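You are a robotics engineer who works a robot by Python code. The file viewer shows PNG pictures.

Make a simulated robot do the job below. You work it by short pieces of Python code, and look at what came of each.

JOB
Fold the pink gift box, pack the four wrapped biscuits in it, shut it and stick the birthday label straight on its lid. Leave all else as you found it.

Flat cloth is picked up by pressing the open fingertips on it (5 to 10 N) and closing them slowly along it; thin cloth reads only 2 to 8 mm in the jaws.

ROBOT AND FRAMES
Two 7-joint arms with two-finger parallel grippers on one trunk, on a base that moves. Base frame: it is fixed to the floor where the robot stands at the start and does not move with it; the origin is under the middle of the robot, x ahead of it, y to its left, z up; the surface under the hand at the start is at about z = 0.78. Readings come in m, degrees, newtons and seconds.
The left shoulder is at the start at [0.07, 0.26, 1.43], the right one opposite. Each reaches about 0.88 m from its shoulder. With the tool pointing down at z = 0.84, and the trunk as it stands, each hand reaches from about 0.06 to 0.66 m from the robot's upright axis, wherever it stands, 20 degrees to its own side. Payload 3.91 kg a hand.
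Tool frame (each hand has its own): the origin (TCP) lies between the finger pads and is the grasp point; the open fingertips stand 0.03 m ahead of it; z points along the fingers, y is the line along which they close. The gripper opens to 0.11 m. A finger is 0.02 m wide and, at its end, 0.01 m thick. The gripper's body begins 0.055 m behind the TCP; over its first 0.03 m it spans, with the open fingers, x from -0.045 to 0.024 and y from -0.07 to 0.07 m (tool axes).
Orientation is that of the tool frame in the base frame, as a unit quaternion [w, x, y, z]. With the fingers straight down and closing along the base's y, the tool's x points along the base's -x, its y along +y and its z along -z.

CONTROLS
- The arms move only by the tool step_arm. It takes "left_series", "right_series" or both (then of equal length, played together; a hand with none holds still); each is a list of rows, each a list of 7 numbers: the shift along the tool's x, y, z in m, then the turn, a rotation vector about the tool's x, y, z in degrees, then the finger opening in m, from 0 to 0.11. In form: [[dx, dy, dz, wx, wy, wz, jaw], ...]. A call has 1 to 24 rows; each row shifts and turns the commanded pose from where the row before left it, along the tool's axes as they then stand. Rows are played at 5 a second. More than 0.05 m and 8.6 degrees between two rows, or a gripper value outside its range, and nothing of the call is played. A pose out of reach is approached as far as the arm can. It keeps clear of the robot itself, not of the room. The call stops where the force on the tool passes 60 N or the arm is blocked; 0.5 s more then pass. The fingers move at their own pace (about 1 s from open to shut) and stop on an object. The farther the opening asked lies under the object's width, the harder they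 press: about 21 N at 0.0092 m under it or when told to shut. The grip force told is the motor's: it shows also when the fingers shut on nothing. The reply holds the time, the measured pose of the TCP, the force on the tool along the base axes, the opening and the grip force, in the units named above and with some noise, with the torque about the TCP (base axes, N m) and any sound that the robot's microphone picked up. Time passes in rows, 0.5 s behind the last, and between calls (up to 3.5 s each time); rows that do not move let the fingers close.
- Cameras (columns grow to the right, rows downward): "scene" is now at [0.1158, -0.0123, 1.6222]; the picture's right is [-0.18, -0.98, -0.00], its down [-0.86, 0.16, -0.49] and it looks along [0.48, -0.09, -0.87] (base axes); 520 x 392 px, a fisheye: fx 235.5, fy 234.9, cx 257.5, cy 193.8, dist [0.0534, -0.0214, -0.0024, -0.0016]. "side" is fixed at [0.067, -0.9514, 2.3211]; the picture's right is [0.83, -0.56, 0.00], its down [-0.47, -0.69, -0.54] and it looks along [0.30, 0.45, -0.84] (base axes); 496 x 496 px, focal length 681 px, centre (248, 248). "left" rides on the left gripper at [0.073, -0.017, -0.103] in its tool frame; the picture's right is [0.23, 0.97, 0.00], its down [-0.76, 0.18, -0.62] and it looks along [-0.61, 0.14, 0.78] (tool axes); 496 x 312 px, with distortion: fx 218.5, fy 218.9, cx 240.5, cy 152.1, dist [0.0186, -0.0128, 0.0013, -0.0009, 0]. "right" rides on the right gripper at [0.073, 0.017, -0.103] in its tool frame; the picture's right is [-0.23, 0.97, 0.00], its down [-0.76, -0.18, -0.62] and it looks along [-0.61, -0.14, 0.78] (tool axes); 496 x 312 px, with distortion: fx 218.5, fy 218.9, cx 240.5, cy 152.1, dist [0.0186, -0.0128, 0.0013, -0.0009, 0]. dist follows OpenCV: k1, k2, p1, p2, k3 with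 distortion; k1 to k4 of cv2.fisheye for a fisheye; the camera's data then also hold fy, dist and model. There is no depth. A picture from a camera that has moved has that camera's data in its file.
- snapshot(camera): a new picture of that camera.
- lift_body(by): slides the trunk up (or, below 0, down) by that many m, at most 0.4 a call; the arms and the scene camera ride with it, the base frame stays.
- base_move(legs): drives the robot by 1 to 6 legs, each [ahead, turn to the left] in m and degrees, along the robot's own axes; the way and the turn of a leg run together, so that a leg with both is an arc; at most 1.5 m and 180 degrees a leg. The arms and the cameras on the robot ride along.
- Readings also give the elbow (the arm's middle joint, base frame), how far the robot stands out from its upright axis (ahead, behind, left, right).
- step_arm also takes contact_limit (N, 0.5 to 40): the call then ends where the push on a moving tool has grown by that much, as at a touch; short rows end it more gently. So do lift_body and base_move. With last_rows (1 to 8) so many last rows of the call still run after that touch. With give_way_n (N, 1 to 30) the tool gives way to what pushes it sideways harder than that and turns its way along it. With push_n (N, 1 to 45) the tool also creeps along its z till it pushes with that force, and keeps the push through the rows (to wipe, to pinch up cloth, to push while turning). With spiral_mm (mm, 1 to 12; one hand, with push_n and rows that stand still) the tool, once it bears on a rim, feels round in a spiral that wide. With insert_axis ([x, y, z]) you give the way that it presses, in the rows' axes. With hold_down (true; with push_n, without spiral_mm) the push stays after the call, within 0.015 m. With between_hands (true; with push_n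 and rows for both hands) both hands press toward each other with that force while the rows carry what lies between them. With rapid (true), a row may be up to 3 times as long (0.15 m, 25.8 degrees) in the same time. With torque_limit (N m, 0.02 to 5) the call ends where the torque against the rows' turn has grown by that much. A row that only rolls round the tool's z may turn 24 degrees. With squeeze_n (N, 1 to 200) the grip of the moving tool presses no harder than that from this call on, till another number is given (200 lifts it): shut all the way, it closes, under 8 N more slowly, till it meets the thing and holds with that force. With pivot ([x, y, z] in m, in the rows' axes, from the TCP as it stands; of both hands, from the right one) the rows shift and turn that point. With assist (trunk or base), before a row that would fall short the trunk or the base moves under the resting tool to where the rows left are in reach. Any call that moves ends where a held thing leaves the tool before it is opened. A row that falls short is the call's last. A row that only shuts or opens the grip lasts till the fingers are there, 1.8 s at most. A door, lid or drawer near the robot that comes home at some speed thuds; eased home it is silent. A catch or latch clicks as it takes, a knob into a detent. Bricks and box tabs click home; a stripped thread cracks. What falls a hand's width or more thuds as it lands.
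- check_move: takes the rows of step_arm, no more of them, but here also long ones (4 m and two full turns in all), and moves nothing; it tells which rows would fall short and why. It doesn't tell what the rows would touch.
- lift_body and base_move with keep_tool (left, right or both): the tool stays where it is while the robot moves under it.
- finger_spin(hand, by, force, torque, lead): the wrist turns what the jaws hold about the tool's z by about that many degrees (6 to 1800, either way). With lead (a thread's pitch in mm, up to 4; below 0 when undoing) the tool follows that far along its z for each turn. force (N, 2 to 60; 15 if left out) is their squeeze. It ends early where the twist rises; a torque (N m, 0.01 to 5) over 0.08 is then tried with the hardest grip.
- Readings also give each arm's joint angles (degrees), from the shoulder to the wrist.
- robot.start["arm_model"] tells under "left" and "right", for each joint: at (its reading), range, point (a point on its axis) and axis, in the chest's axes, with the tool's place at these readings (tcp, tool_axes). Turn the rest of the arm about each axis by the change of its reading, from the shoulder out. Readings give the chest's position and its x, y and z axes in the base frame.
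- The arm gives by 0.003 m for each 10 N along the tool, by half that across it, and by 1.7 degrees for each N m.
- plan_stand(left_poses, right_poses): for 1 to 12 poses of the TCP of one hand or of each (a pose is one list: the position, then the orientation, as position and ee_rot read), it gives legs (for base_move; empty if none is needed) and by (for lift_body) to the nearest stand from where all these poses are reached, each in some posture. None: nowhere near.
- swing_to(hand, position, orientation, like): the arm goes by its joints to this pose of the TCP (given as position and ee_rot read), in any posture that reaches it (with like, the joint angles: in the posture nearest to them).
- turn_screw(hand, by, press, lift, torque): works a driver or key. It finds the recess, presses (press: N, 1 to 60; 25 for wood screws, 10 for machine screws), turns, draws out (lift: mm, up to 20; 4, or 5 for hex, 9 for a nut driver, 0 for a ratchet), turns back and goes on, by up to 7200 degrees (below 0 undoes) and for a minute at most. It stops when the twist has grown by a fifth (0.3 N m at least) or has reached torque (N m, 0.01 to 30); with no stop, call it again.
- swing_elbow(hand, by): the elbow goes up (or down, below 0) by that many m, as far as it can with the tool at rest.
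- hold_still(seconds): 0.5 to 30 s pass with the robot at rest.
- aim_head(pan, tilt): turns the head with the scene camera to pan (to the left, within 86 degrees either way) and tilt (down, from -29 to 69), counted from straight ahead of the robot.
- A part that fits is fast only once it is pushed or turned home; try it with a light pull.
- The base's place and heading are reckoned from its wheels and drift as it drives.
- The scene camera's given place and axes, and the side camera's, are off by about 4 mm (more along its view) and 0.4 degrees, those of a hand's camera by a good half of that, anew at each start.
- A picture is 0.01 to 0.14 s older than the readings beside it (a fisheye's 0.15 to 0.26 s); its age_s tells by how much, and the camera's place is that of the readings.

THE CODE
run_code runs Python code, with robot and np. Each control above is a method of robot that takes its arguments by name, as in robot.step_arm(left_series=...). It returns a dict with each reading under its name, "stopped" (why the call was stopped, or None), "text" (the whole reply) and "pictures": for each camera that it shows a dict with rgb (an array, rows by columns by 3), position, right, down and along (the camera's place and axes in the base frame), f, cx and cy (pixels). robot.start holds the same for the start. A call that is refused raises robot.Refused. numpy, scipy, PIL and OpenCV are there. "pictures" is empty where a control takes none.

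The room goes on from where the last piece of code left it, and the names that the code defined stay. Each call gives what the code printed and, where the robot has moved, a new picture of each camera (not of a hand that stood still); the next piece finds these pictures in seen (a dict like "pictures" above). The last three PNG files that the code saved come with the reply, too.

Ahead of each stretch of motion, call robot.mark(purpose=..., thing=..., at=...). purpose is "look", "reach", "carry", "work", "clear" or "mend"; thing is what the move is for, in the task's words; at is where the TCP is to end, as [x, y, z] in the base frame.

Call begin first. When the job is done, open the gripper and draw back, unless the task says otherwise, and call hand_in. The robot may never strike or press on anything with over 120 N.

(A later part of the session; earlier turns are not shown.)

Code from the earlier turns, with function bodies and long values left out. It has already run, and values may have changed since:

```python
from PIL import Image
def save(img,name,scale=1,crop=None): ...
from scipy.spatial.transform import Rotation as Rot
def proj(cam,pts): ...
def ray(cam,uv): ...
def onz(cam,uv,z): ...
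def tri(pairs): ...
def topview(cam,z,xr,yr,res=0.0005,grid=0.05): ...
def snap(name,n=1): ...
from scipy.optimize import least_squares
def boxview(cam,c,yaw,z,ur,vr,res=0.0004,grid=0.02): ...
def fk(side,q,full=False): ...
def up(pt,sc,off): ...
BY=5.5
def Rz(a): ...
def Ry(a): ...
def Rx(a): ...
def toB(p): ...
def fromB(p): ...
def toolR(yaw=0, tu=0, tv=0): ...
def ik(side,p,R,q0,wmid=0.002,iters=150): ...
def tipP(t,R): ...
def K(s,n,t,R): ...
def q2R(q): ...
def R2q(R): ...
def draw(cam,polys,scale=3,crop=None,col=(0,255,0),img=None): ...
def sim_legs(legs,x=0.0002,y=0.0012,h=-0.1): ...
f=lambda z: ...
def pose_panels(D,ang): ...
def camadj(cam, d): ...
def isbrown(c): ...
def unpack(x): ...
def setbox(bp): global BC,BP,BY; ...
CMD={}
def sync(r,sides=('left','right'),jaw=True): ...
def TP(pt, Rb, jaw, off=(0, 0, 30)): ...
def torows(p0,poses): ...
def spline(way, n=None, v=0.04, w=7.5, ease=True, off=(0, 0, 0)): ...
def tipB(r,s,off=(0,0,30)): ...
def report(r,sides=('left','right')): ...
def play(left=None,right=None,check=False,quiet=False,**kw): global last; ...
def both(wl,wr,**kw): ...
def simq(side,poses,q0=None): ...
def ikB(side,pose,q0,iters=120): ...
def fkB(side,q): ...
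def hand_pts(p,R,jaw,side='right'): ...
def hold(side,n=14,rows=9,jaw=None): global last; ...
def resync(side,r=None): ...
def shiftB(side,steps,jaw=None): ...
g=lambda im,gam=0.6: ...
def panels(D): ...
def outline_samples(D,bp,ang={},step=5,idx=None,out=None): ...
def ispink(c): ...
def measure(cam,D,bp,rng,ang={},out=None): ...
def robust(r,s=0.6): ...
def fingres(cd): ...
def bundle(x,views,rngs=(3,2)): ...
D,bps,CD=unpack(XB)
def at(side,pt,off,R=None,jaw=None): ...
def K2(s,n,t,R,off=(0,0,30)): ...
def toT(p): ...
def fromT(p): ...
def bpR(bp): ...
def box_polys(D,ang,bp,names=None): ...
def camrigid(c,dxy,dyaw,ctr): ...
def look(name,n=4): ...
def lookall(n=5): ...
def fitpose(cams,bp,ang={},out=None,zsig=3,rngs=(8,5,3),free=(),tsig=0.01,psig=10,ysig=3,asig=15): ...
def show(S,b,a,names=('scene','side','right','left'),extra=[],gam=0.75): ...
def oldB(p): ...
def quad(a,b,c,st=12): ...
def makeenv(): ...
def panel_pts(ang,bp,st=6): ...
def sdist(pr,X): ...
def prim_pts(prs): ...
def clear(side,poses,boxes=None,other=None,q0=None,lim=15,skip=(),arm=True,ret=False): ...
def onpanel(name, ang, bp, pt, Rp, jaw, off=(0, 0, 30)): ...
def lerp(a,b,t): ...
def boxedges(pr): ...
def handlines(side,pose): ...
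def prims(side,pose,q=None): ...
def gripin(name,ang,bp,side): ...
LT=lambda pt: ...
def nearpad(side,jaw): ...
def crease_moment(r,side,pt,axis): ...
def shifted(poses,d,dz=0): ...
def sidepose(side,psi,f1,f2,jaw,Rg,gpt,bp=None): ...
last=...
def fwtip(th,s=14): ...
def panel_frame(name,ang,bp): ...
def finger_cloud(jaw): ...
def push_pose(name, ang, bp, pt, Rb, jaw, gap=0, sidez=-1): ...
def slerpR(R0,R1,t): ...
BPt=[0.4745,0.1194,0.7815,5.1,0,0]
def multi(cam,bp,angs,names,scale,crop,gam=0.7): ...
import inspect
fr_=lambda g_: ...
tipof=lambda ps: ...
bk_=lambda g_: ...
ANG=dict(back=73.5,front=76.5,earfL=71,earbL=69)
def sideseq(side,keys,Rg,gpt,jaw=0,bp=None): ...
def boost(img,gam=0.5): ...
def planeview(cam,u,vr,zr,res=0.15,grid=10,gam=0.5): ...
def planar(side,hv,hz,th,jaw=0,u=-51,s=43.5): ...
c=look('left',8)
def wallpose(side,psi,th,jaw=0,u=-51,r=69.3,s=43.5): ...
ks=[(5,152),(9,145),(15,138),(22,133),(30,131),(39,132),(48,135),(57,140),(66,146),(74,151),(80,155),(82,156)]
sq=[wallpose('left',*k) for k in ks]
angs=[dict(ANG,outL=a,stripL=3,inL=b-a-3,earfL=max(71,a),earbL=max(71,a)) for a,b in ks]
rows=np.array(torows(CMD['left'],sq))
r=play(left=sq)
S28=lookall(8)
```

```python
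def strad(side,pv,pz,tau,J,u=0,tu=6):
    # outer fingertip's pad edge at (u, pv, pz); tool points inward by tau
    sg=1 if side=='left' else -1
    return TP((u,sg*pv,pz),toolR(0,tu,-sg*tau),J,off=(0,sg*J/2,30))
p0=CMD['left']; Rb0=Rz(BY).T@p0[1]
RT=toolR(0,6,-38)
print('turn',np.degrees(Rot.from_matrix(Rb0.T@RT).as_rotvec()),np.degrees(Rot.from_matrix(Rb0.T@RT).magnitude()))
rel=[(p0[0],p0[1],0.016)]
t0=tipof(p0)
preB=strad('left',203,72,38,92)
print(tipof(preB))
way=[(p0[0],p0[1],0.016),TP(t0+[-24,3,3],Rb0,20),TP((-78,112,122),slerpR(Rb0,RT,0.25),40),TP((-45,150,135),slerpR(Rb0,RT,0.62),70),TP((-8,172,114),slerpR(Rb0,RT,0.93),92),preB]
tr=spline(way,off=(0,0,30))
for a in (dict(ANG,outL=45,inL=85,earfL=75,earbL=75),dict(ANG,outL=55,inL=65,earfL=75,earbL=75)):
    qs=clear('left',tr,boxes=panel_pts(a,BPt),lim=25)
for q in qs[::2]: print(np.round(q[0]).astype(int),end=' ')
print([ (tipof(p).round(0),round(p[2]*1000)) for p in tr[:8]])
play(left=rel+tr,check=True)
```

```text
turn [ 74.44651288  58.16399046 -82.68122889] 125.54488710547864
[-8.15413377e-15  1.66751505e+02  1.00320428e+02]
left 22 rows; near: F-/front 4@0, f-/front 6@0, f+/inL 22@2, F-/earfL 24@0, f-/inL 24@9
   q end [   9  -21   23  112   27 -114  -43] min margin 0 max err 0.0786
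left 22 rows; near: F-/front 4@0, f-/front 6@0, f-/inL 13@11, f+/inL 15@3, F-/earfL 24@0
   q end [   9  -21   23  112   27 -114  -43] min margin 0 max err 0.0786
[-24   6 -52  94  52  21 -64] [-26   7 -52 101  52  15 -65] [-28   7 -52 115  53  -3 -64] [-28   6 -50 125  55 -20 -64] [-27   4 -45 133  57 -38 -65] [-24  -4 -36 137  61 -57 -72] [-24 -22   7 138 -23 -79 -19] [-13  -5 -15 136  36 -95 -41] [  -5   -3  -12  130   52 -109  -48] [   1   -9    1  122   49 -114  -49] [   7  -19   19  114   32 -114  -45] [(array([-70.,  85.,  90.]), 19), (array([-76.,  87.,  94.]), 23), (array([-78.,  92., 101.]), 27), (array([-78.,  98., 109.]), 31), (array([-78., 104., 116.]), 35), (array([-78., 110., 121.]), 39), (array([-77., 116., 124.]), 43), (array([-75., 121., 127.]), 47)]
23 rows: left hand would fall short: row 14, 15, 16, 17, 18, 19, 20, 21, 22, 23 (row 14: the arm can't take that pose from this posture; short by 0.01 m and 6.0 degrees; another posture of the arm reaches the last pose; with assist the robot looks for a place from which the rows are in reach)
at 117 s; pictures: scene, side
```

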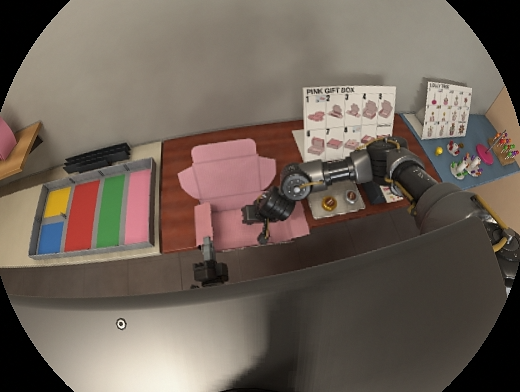

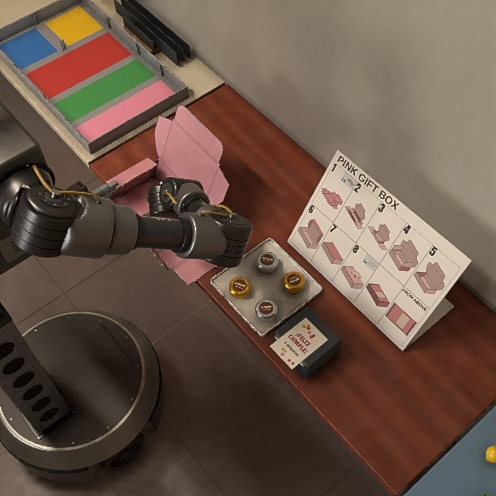

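```python
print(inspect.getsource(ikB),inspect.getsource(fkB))
qT=ikB('left',preB,[32,26,-47,84,-67,-15,109]); print(qT)
pr=TP(t0+[-24,3,3],Rb0,20)
qA=ikB('left',pr,last['left_joint angles']); print(qA)
for t in np.linspace(0,1,9):
    q=(1-t)*qA[0]+t*qT[0]; o=fkB('left',q); R=Rz(BY).T@o[1]
    print(round(t,2),tipof((o[0],o[1],0)).round(0),'z',R[:,2].round(2),'x',R[:,0].round(2),np.degrees(Rot.from_matrix(Rb0.T@R).magnitude()).round(0))
```

```text
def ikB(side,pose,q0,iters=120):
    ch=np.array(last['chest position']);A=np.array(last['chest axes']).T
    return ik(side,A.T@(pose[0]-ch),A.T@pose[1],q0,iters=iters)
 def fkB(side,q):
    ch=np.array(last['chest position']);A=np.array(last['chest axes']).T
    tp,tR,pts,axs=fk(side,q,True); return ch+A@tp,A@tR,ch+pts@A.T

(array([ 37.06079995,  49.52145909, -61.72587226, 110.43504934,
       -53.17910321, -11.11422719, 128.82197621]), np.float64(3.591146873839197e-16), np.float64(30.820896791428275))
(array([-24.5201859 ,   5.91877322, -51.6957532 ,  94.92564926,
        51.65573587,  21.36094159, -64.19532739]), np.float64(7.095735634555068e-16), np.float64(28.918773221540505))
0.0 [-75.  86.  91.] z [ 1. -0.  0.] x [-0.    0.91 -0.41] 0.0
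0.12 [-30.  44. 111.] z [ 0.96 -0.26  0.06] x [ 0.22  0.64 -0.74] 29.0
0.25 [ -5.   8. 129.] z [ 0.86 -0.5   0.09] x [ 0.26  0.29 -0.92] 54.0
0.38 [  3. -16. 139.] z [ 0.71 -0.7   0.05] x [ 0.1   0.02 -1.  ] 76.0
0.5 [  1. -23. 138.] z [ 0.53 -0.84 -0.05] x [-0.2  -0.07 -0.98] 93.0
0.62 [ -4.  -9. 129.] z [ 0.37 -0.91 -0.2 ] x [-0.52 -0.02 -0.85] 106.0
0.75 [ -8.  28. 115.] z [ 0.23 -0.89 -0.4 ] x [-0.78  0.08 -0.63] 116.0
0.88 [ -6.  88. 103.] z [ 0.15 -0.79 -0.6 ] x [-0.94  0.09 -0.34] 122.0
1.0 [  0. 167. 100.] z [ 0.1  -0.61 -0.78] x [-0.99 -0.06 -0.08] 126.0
at 117 s; pictures: none, as the robot has not moved
```

```python
def swingR(Ra,Rb,t,zmid,tw=1.0):
    # orientation between Ra and Rb whose z follows a curve through zmid
    za,zb=Ra[:,2],Rb[:,2]; zm=np.array(zmid,float); zm/=np.linalg.norm(zm); c=2*zm-(za+zb)/2
    zs=lambda s:(lambda z:z/np.linalg.norm(z))((1-s)**2*za+2*s*(1-s)*c+s*s*zb)
    def transport(s):
        R=Ra.copy()
        for x in np.linspace(0,s,30)[1:]:
            z=zs(x); ax=np.cross(R[:,2],z); R=Rot.from_rotvec(ax/ (np.linalg.norm(ax)+1e-12)*np.arcsin(min(1,np.linalg.norm(ax)))).as_matrix()@R
        return R
    Re=transport(1); d=Re.T@Rb; a=np.degrees(np.arctan2(d[1,0],d[0,0]))
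    return transport(t)@Rz(a*t**tw)
for zmid in [(0.68,-0.55,-0.48),(0.66,-0.65,-0.38),(0.62,-0.73,-0.3)]:
    RR=lambda t: swingR(Rb0,RT,t,zmid)
    way=[(p0[0],p0[1],0.016),TP(t0+[-24,3,3],Rb0,20),TP((-70,105,125),RR(0.25),36),TP((-48,125,142),RR(0.5),56),TP((-22,152,135),RR(0.75),80),TP((-5,168,112),RR(0.94),92),preB]
    tr=spline(way,off=(0,0,30))
    print(zmid)
    qs=clear('left',tr,boxes=panel_pts(dict(ANG,outL=50,inL=75,earfL=75,earbL=75),BPt),lim=25)
    play(left=rel+tr,check=True)
```

```text
(0.68, -0.55, -0.48)
left 25 rows; near: F-/front 4@0, f-/front 6@0, f+/inL 16@4, f-/inL 23@24, F-/earfL 24@0
   q end [ 37  50 -62 110 -53 -11 129] min margin 13 max err 0.0000
26 rows: every row is in reach
(0.66, -0.65, -0.38)
left 26 rows; near: F-/front 4@0, f-/front 6@0, f+/inL 16@4, f-/inL 23@25, F-/earfL 24@0
   q end [ 36  49 -60 110 -54 -11 129] min margin 17 max err 0.0000
27 rows: every row is in reach
(0.62, -0.73, -0.3)
left 27 rows; near: F-/front 4@0, f-/front 6@0, f+/inL 16@4, f-/inL 23@26, F-/earfL 24@0, F+/inL 24@5
   q end [ 36  49 -60 110 -55 -11 128] min margin 21 max err 0.0000
28 rows: every row is in reach
at 117 s; pictures: scene, side
```

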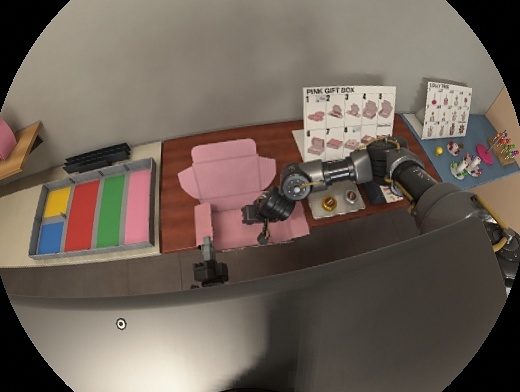

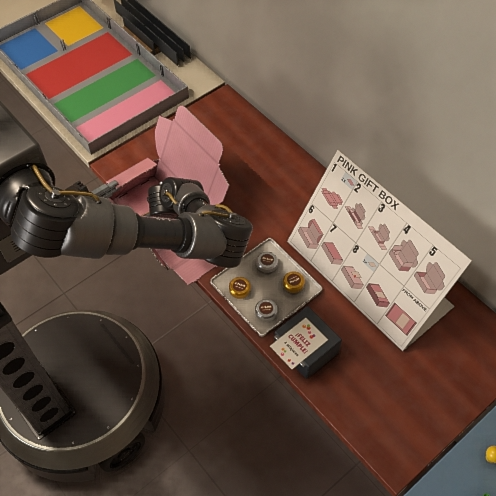

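```python
RR=lambda t: swingR(Rb0,RT,t,(0.67,-0.6,-0.43))
r1=TP(t0+[-3,2,4.5],Rb0,13); r2=TP(t0+[-14,3,6],Rb0,16)
way=[r2,TP(t0+[-25,6,12],RR(0.04),20),TP((-70,105,125),RR(0.25),36),TP((-48,125,142),RR(0.5),56),TP((-22,152,135),RR(0.75),80),TP((-5,168,112),RR(0.94),92),preB]
tr=[r1,r2]+spline(way,n=22,off=(0,0,30),ease=(0,1))
rows=np.array(torows(CMD['left'],tr)); print(np.linalg.norm(rows[:,:3],axis=1).round(3),np.linalg.norm(rows[:,3:6],axis=1).round(1))
qs=clear('left',tr,boxes=panel_pts(dict(ANG,outL=50,inL=75,earfL=75,earbL=75),BPt),lim=25)
ck=play(left=tr,check=True)
if 'every row' in ck['text'] and np.linalg.norm(rows[:,3:6],axis=1).max()<8.58:
    robot.mark(purpose='reach',thing='pink gift box: left side wall, to roll its inner wall in',at=[float(a) for a in preB[0]])
    r=play(left=tr)
    S29=lookall(8)
    show(S29,BPt,dict(ANG,outL=45,inL=80,earfL=75,earbL=75),names=('scene','side','left'))
```

```text
[0.006 0.011 0.014 0.009 0.009 0.009 0.009 0.008 0.009 0.009 0.009 0.009
 0.008 0.009 0.009 0.009 0.009 0.008 0.009 0.01  0.009 0.009 0.007 0.003] [0.  0.  6.9 6.9 7.  7.  6.9 6.8 6.9 7.1 7.1 6.9 6.5 6.7 7.1 7.3 7.1 6.5
 6.7 7.1 7.1 6.8 4.8 2.1]
left 24 rows; near: F-/front 4@1, f-/front 11@1, f+/inL 16@4, F+/inL 21@0, f-/inL 23@23, F-/earfL 24@1
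   q end [ 37  49 -61 110 -54 -11 129] min margin 15 max err 0.0000
24 rows: every row is in reach
t 122.7 stopped: None
  left tip [  0.3 168.5  99.5] err [ 0.3  1.6 -0.7] [0.3 0.3 0.2] F [0.3 0.3 0.1] T [0.   0.   0.03] gap 0.0913 0.2 q [ 35  49 -58 110 -56 -12 128]
  right tip [ 13.3 -47.3   6. ] err [0.5 1.1 1. ] [ 0.1 -0.   0. ] F [-1.  -1.9 21.9] T [0.03 0.07 0.02] gap 0.0001 16.4 q [  56   23 -104   99  -38  -37  149]
  > left joints allow a turn about the tool's z of: [300.0, -40.0]
at 123 s; pictures: scene, left, side, o_left.png, o_fix.png
```

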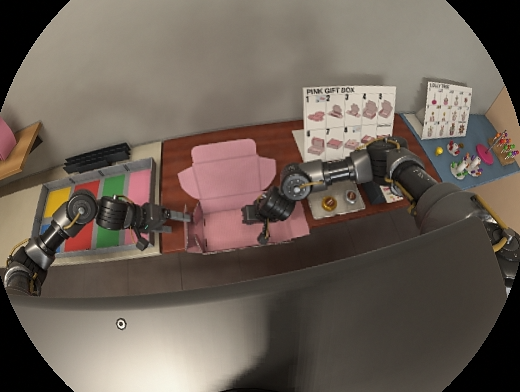

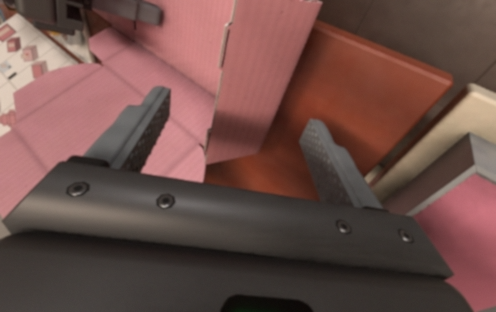

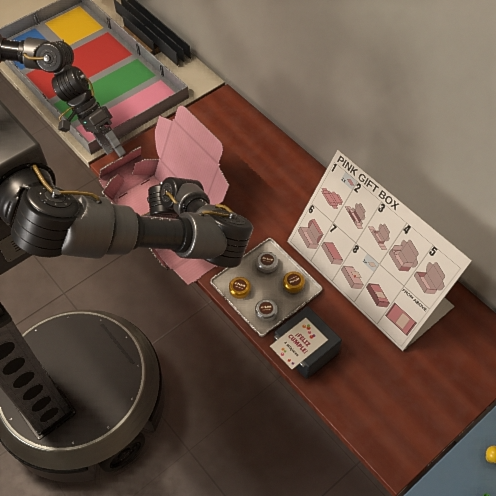

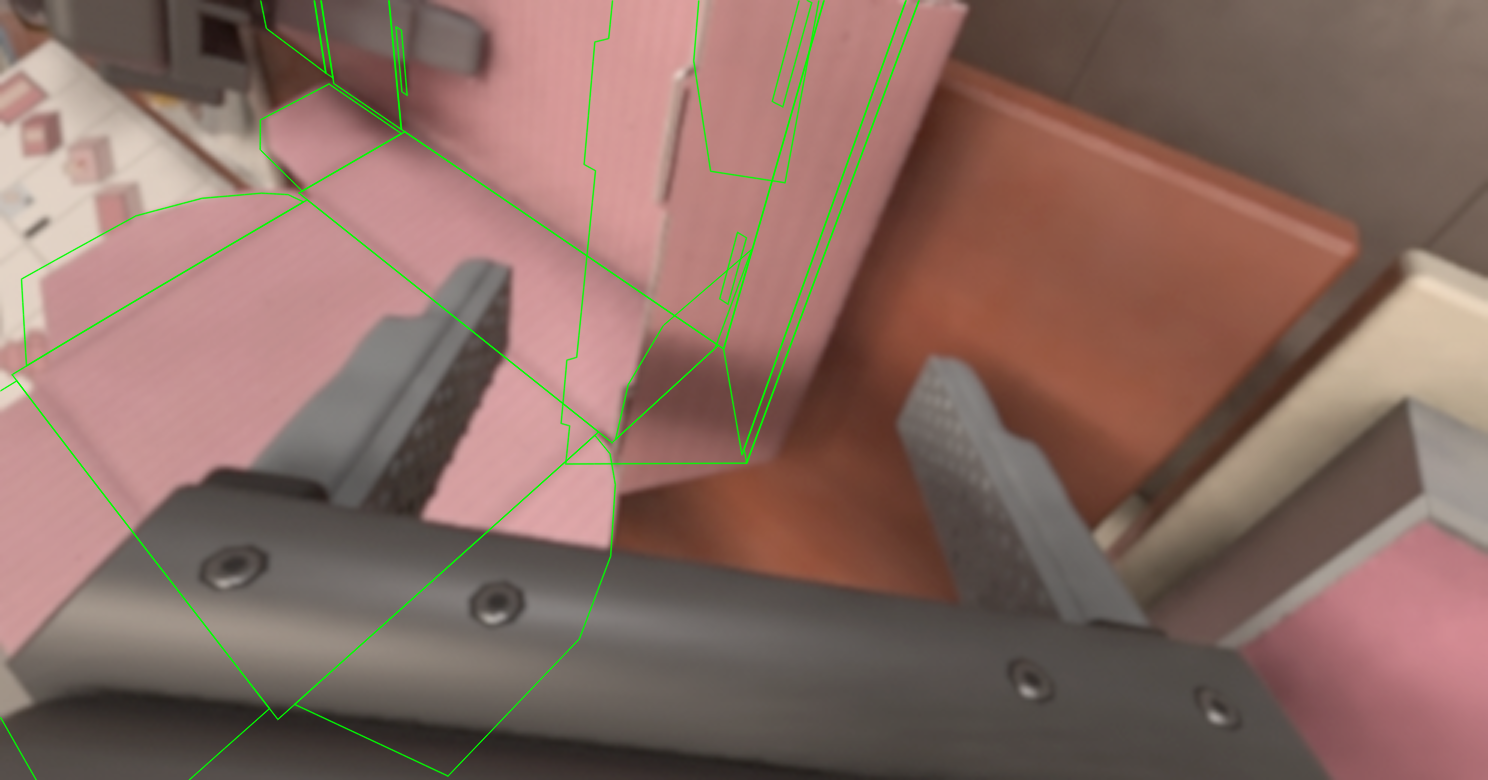

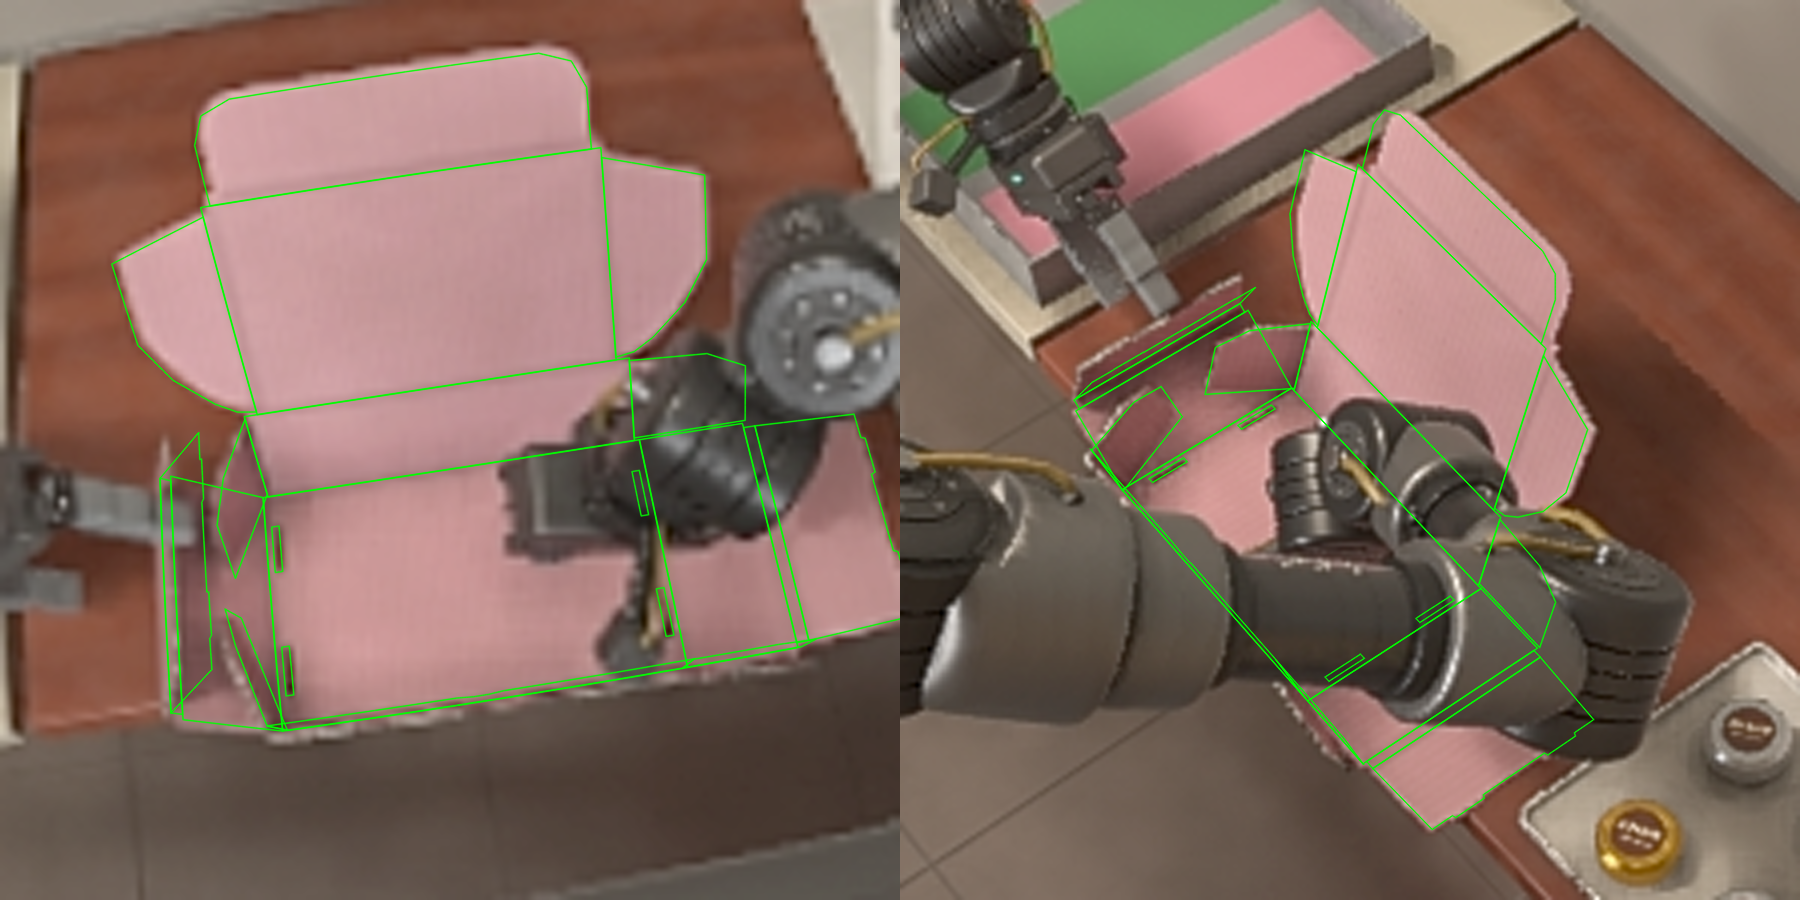

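```python
def fitpts(obs,ang,free,bp=None,freebp=False):
    # obs: (cam, panel, (u,v[,z]) flat mm, pixel)
    bp=list(bp or BPt)
    def mk(x):
        a={**ang,**dict(zip(free,x))}; b=list(bp)
        if freebp: b[0]+=x[-3]/1000;b[1]+=x[-2]/1000;b[3]+=x[-1]
        return a,b
    def res(x):
        a,b=mk(x); r=[]
        for cam,n,pt,px in obs:
            Rp,o,_=panel_frame(n,a,b); p=Rp@np.array(list(pt)+[0]*(3-len(pt)))/1000+o
            r+=list(np.ravel(proj(cam,p))-px)
        return np.array(r)
    o=least_squares(res,[ang.get(k,0) for k in free]+[0,0,0]*freebp); a,b=mk(o.x)
    print({k:round(float(a[k]),1) for k in free},np.round(b,4),'res',np.round(o.fun,1)); return a,b
L=S29['left']; px=lambda x,y,s=3:(np.array([x,y])+0.5)/s-0.5
a,_=fitpts([(L,'inL',(-69,183,-1.5),px(967,8)),(L,'inL',(69,183,-1.5),px(772,458)),(L,'inL',(66,244.5,0),px(618,493)),(L,'inL',(-26,247,0),px(683,73))],dict(ANG,outL=35,stripL=0,inL=75),['outL','inL'])
A1=dict(a,back=67,front=69,earfL=72,earbL=72)
show(S29,BPt,A1,names=('scene','side','left'))
```

```text
{'outL': 32.5, 'inL': 107.4} [0.4745 0.1194 0.7815 5.1    0.     0.    ] res [  6.4   0.5   5.    2.7  -1.7 -21.3 -11.4  24. ]
at 123 s; pictures: o_left.png, o_fix.png
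```

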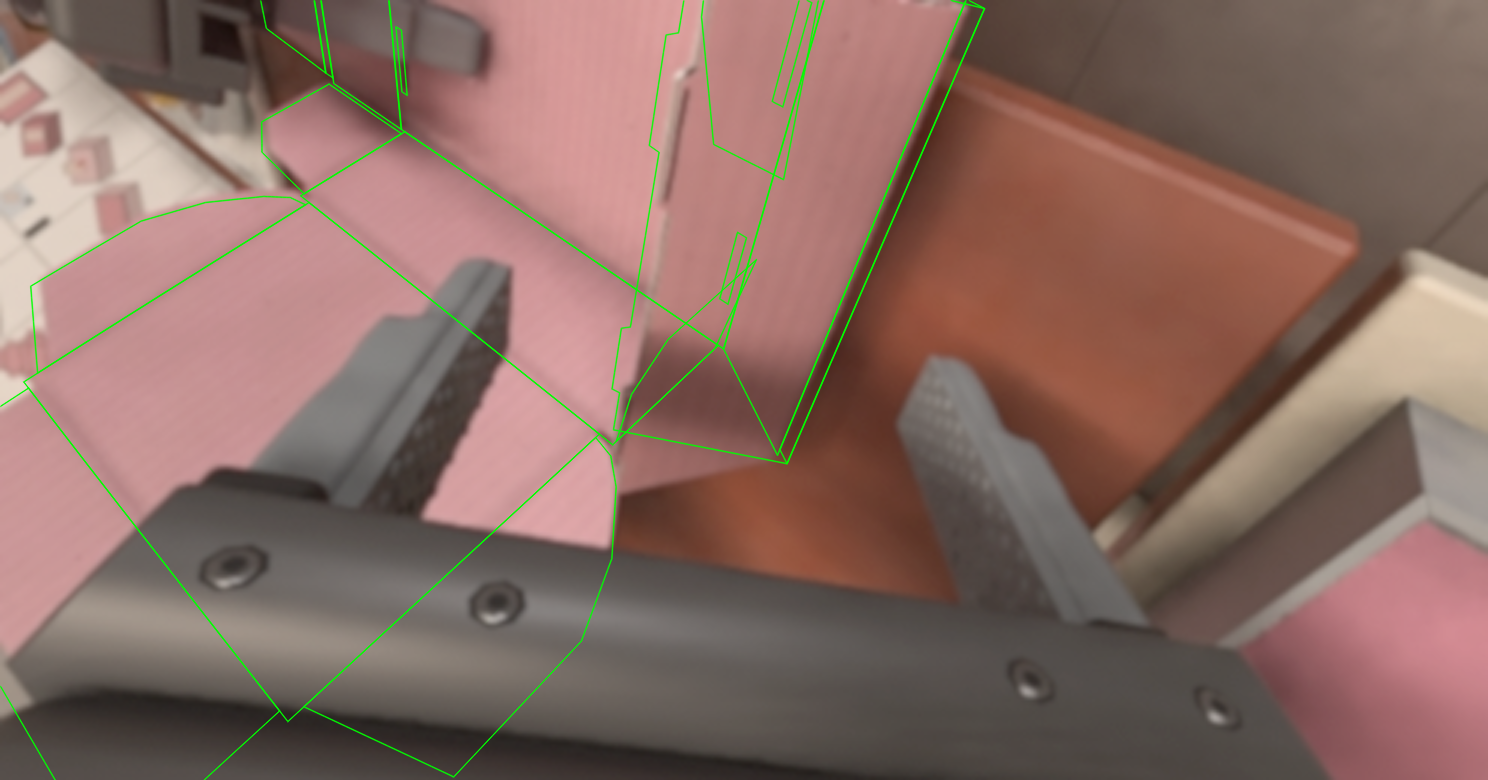

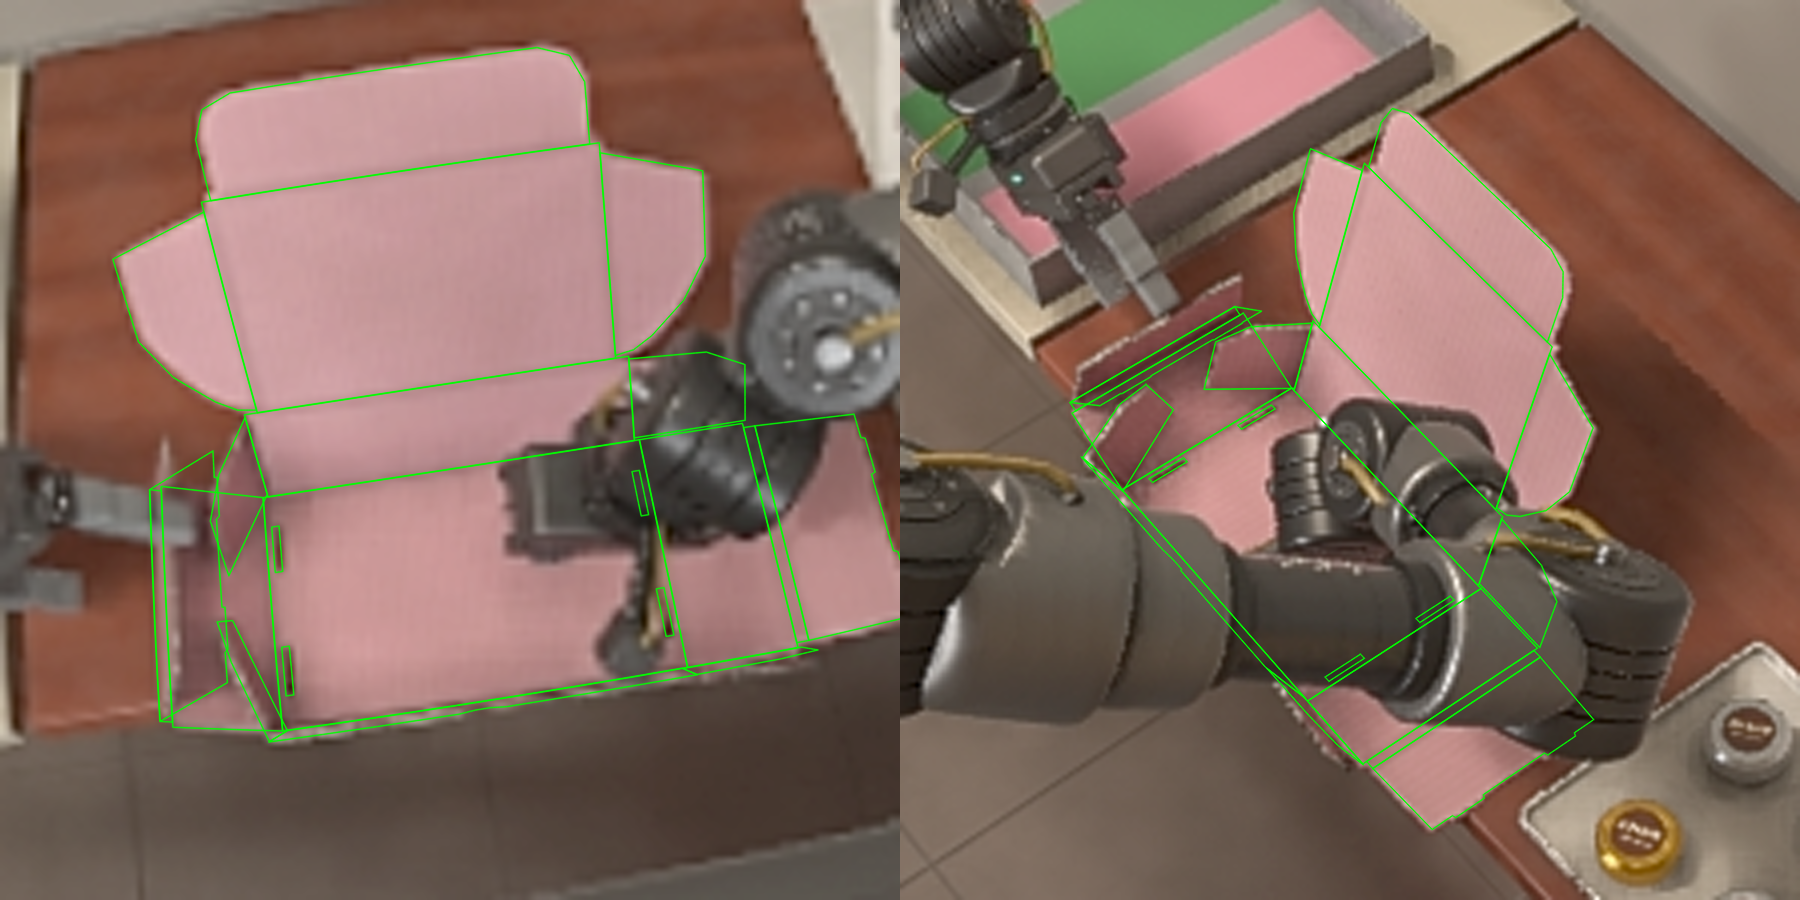

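```python
a,_=fitpts([(L,'inL',(-69,183,-1.5),px(967,8)),(L,'inL',(69,183,-1.5),px(772,458)),(L,'inL',(66,244.5,0),px(618,493)),(L,'inL',(-49,247,0),px(683,73))],dict(ANG,outL=35,stripL=0,inL=75),['outL','inL'])
A1=dict(a,back=67,front=69,earfL=72,earbL=72)
show(S29,BPt,A1,names=('scene','side','left'))
```

```text
{'outL': 35.7, 'inL': 77.2} [0.4745 0.1194 0.7815 5.1    0.     0.    ] res [ 2.4 -0.5  2.3  2.9 -1.5  0.7 -2.2  2.4]
at 123 s; pictures: o_left.png, o_fix.png
```

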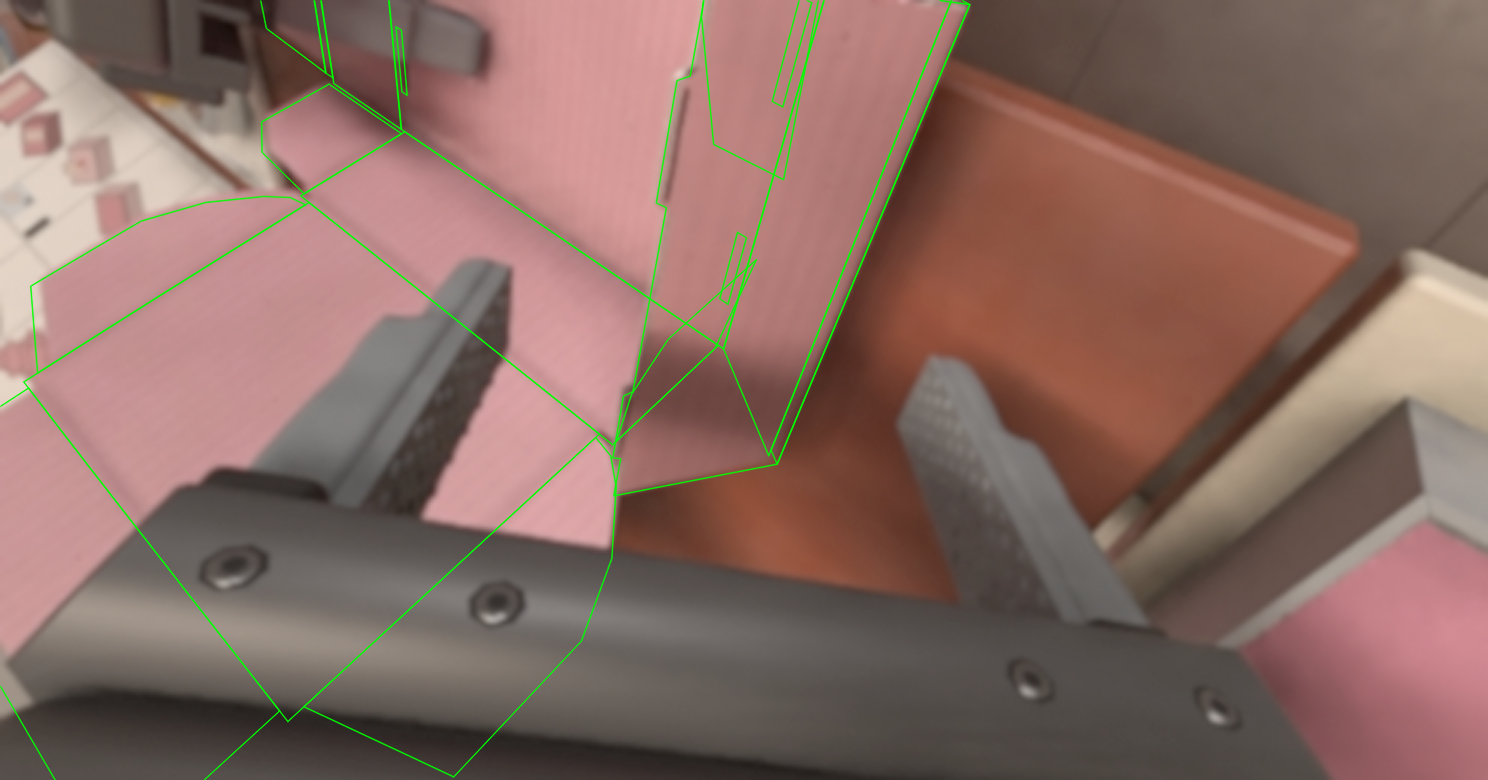

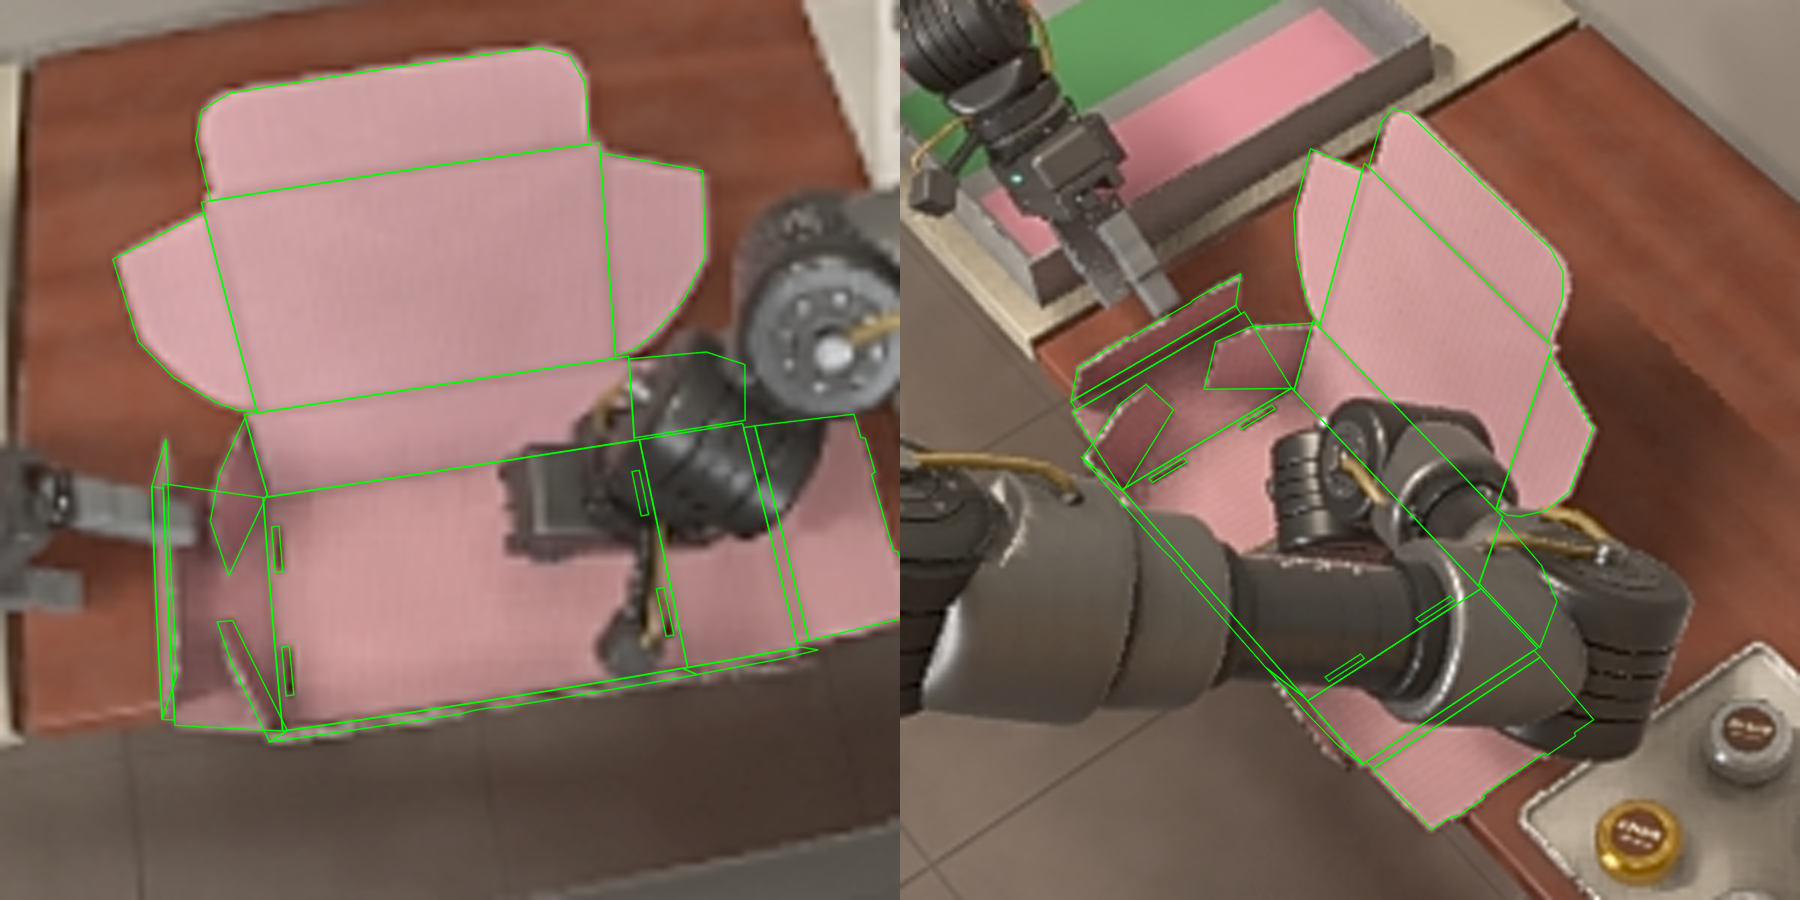

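```python
ANG=dict(back=67,front=69,earfL=72,earbL=72,outL=36,stripL=0,inL=77,earfR=-8)
Image.fromarray(multi(S29['scene'],BPt,[dict(ANG,earfR=e) for e in (0,-10,-20)],['earfR','front'],14,(270,222,320,255))).save('z1.png')
HL=toolR(0,10,-10); Rl0=Rz(BY).T@CMD['left'][1]
wl=[TP((2,158,132),slerpR(Rl0,HL,0.15),50),TP((5,105,135),slerpR(Rl0,HL,0.55),0),TP((9,52,85),slerpR(Rl0,HL,0.9),0),TP((10,38,30),HL,0),TP((10,35,7),HL,0)]
resync('right')
Rr0=Rz(BY).T@CMD['right'][1]
for REa,REb in [(toolR(35,25,20),toolR(10,0,35)),(toolR(50,25,22),toolR(15,0,35))]:
    preR=push_pose('earfR',ANG,BPt,(-97,-164),REa,0,gap=9)
    wr=[TP((8,-58,40),slerpR(Rr0,REa,0.1),0),TP((-35,-115,85),slerpR(Rr0,REa,0.45),0),TP((-100,-165,80),slerpR(Rr0,REa,0.85),0),TP(tipof(preR)+[-12,-3,22],REa,0),preR]
    tl,trr=both(wl,wr,off=(0,0,30))
    print(len(tl),tipof(preR))
    bx=panel_pts(ANG,BPt)
    clear('left',tl,boxes=bx,other=trr,lim=22); qs=clear('right',trr,boxes=bx,other=tl,lim=22)
    fr_=lambda g_: float(np.interp(g_,[-8,10,60,90,141],[69,77,77,75,70]))
    gam=[-8,8,25,43,61,79,97,114,128,138,142]
    earsR=[push_pose('earfR',dict(ANG,front=fr_(g_),earfR=g_),BPt,(-97,-162),slerpR(REa,REb,np.clip((g_+8)/105,0,1)),0) for g_ in gam]
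    clear('right',earsR,boxes=lambda i:panel_pts(dict(ANG,front=fr_(gam[i]),earfR=gam[i]),BPt),other=tl[-1:],lim=22,q0=qs[-1][0])
    play(left=tl,right=trr+earsR,check=True)
```

```text
8 [-113.56996514 -159.61451538   12.37094346]
left 8 rows; near: f+/base 4@7, f+/table 4@7, f-/base 5@7, f-/table 6@7
   q end [ 48  15 -83  92 -67 -46 150] min margin 3 max err 0.0000
right 8 rows; near: F-/earfR 8@7, f-/earfR 13@7, f+/earfR 16@5, F+/earfR 18@7, f-/base 21@0, f-/table 22@0
   q end [  2  44 -68 123   7 -57  42] min margin 10 max err 0.0000
right 11 rows; near: f-/earfR 0@1, F-/earfR 1@0, f+/earfR 1@9, F+/earfR 3@3, f-/stripR 22@2, f-/outR 22@2
   q end [ 33  35 -67 105 -55 -23 121] min margin 21 max err 0.0000
19 rows: every row is in reach
10 [-114.55898012 -159.46562945   11.99129618]
left 10 rows; near: f+/base 4@9, f+/table 4@9, f-/base 5@9, f-/table 6@9
   q end [ 47  15 -83  92 -67 -46 150] min margin 3 max err 0.0000
right 10 rows; near: F-/earfR 8@9, f-/earfR 13@7, f-/base 18@0, f+/earfR 19@7, f-/table 19@0, F+/earfR 21@9, f+/base 22@0
   q end [  2  45 -69 123   6 -54  29] min margin 10 max err 0.0000
right 11 rows; near: F-/earfR -0@0, f-/earfR 1@2, f+/earfR 1@9, F+/earfR 4@4, f-/stripR 22@2, f-/outR 22@2
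   q end [ 34  35 -68 106 -54 -23 117] min margin 21 max err 0.0000
21 rows: every row is in reach
at 123 s; pictures: scene, side, z1.png
```

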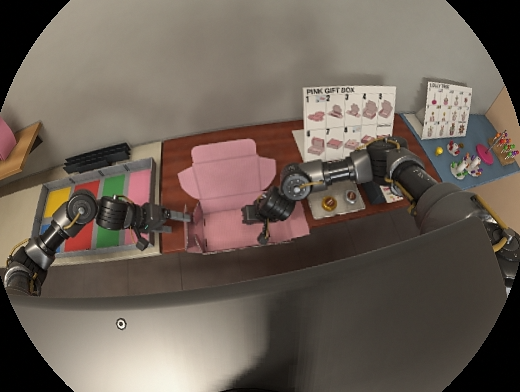

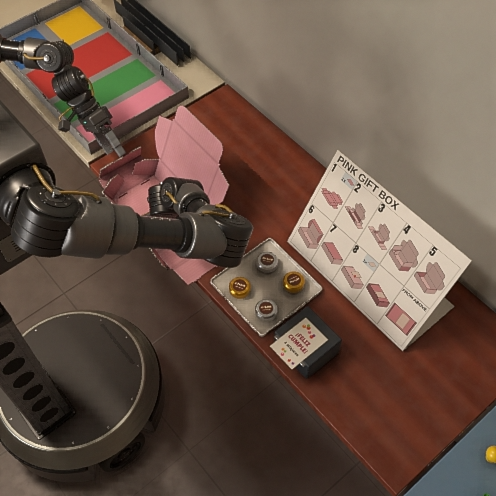

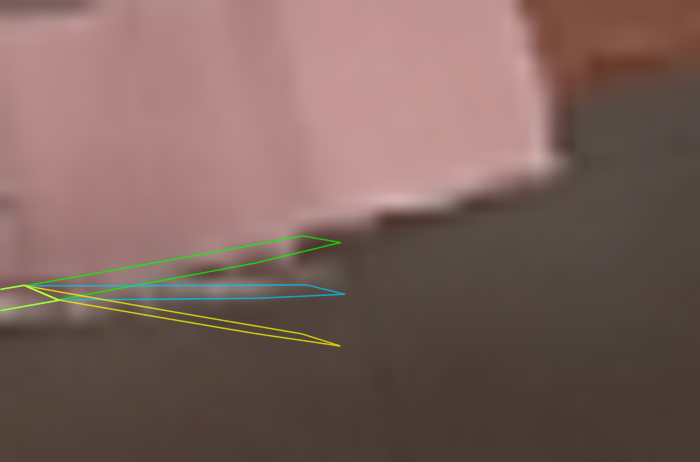

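```python
HL=toolR(-15,10,-10)
wl=[TP((2,158,132),slerpR(Rl0,HL,0.15),50),TP((5,105,135),slerpR(Rl0,HL,0.55),0),TP((9,52,85),slerpR(Rl0,HL,0.9),0),TP((10,38,30),HL,0),TP((10,35,7.5),HL,0)]
REa,REb=toolR(35,25,20),toolR(10,0,35)
preR=push_pose('earfR',ANG,BPt,(-97,-164),REa,0,gap=9)
off6=np.array([0,0,5.])
wr=[TP((8,-58,45),slerpR(Rr0,REa,0.1),0),TP((-35,-115,92),slerpR(Rr0,REa,0.45),0),TP((-100,-165,86),slerpR(Rr0,REa,0.85),0),TP(tipof(preR)+[-12,-3,27],REa,0),TP(tipof(preR)+[-2,-1,5],REa,0)]
tl=spline([CMD['left']]+wl,n=11,off=(0,0,30)); trr=spline([CMD['right']]+wr,n=11,off=(0,0,30))
bx=panel_pts(ANG,BPt)
clear('left',tl,boxes=bx,other=trr,lim=25); qs=clear('right',trr,boxes=bx,other=tl,lim=25)
ck=play(left=tl,right=trr,check=True)
if 'every row' in ck['text']:
    robot.mark(purpose='reach',thing='pink gift box: left hand to hold the base, right hand to the front-right ear',at=[float(a) for a in trr[-1][0]])
    r=play(left=tl,right=trr)
    resync('right')
    robot.mark(purpose='work',thing='pink gift box: hold the base down',at=[float(a) for a in tl[-1][0]])
    r=hold('left',20,rows=6)
    S30=lookall()
    show(S30,BPt,ANG,names=('scene','side','right'))
```

```text
left 11 rows; near: f+/table 5@10, f+/base 5@10, f-/base 6@10, f-/table 6@10, F+/base 24@10, F+/table 25@10
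   q end [ 51  15 -89  93 -65 -43 138] min margin 14 max err 0.0000
right 11 rows; near: F-/earfR 10@10, f-/earfR 13@10, f-/base 15@0, f-/table 16@0, F+/earfR 18@10, f+/earfR 18@8, f+/base 18@0, f+/table 19@0
   q end [ -3  43 -62 124   4 -58  40] min margin 9 max err 0.0000
11 rows: every row is in reach
t 126.2 stopped: None
  left tip [ 9.8 35.4  7.3] err [-0.1  0.3 -0.2] [0.2 0.2 0.1] F [ 0.3 -0.3  0.2] T [-0.02 -0.01  0.01] gap 0.0003 16.0 q [ 54  15 -93  94 -62 -42 140]
  right tip [-115.1 -163.6   10. ] err [ 0.5 -2.7 -7.2] [-0.7  0.   0.1] F [-0.3  0.  -0.3] T [-0.03  0.01 -0.05] gap 0.0001 16.6 q [ 16  46 -90 123  18 -58  46]
  > left joints allow a turn about the tool's z of: [340.0, -50.0]
  > right joints allow a turn about the tool's z of: [130.0, -230.0]
t 127.6 stopped: None
  left tip [ 9.8 35.6  4.5] err [-0.2  0.5 -3. ] [0.2 0.1 0.1] F [-1.1  4.5 19.9] T [0.12 0.11 0.03] gap 0.0003 15.9 q [ 53  15 -93  93 -62 -42 139]
  right tip [-116.  -163.     8.4] err [-0.9  0.6 -1.6] [-0.7  0.1  0.3] F [-0.3  0.4 -0.1] T [-0.02  0.02  0.  ] gap 0.0001 16.4 q [ 16  46 -90 123  18 -58  46]
  > left joints allow a turn about the tool's z of: [340.0, -190.0]
at 128 s; pictures: scene, right, left, side, o_right.png, o_fix.png
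```

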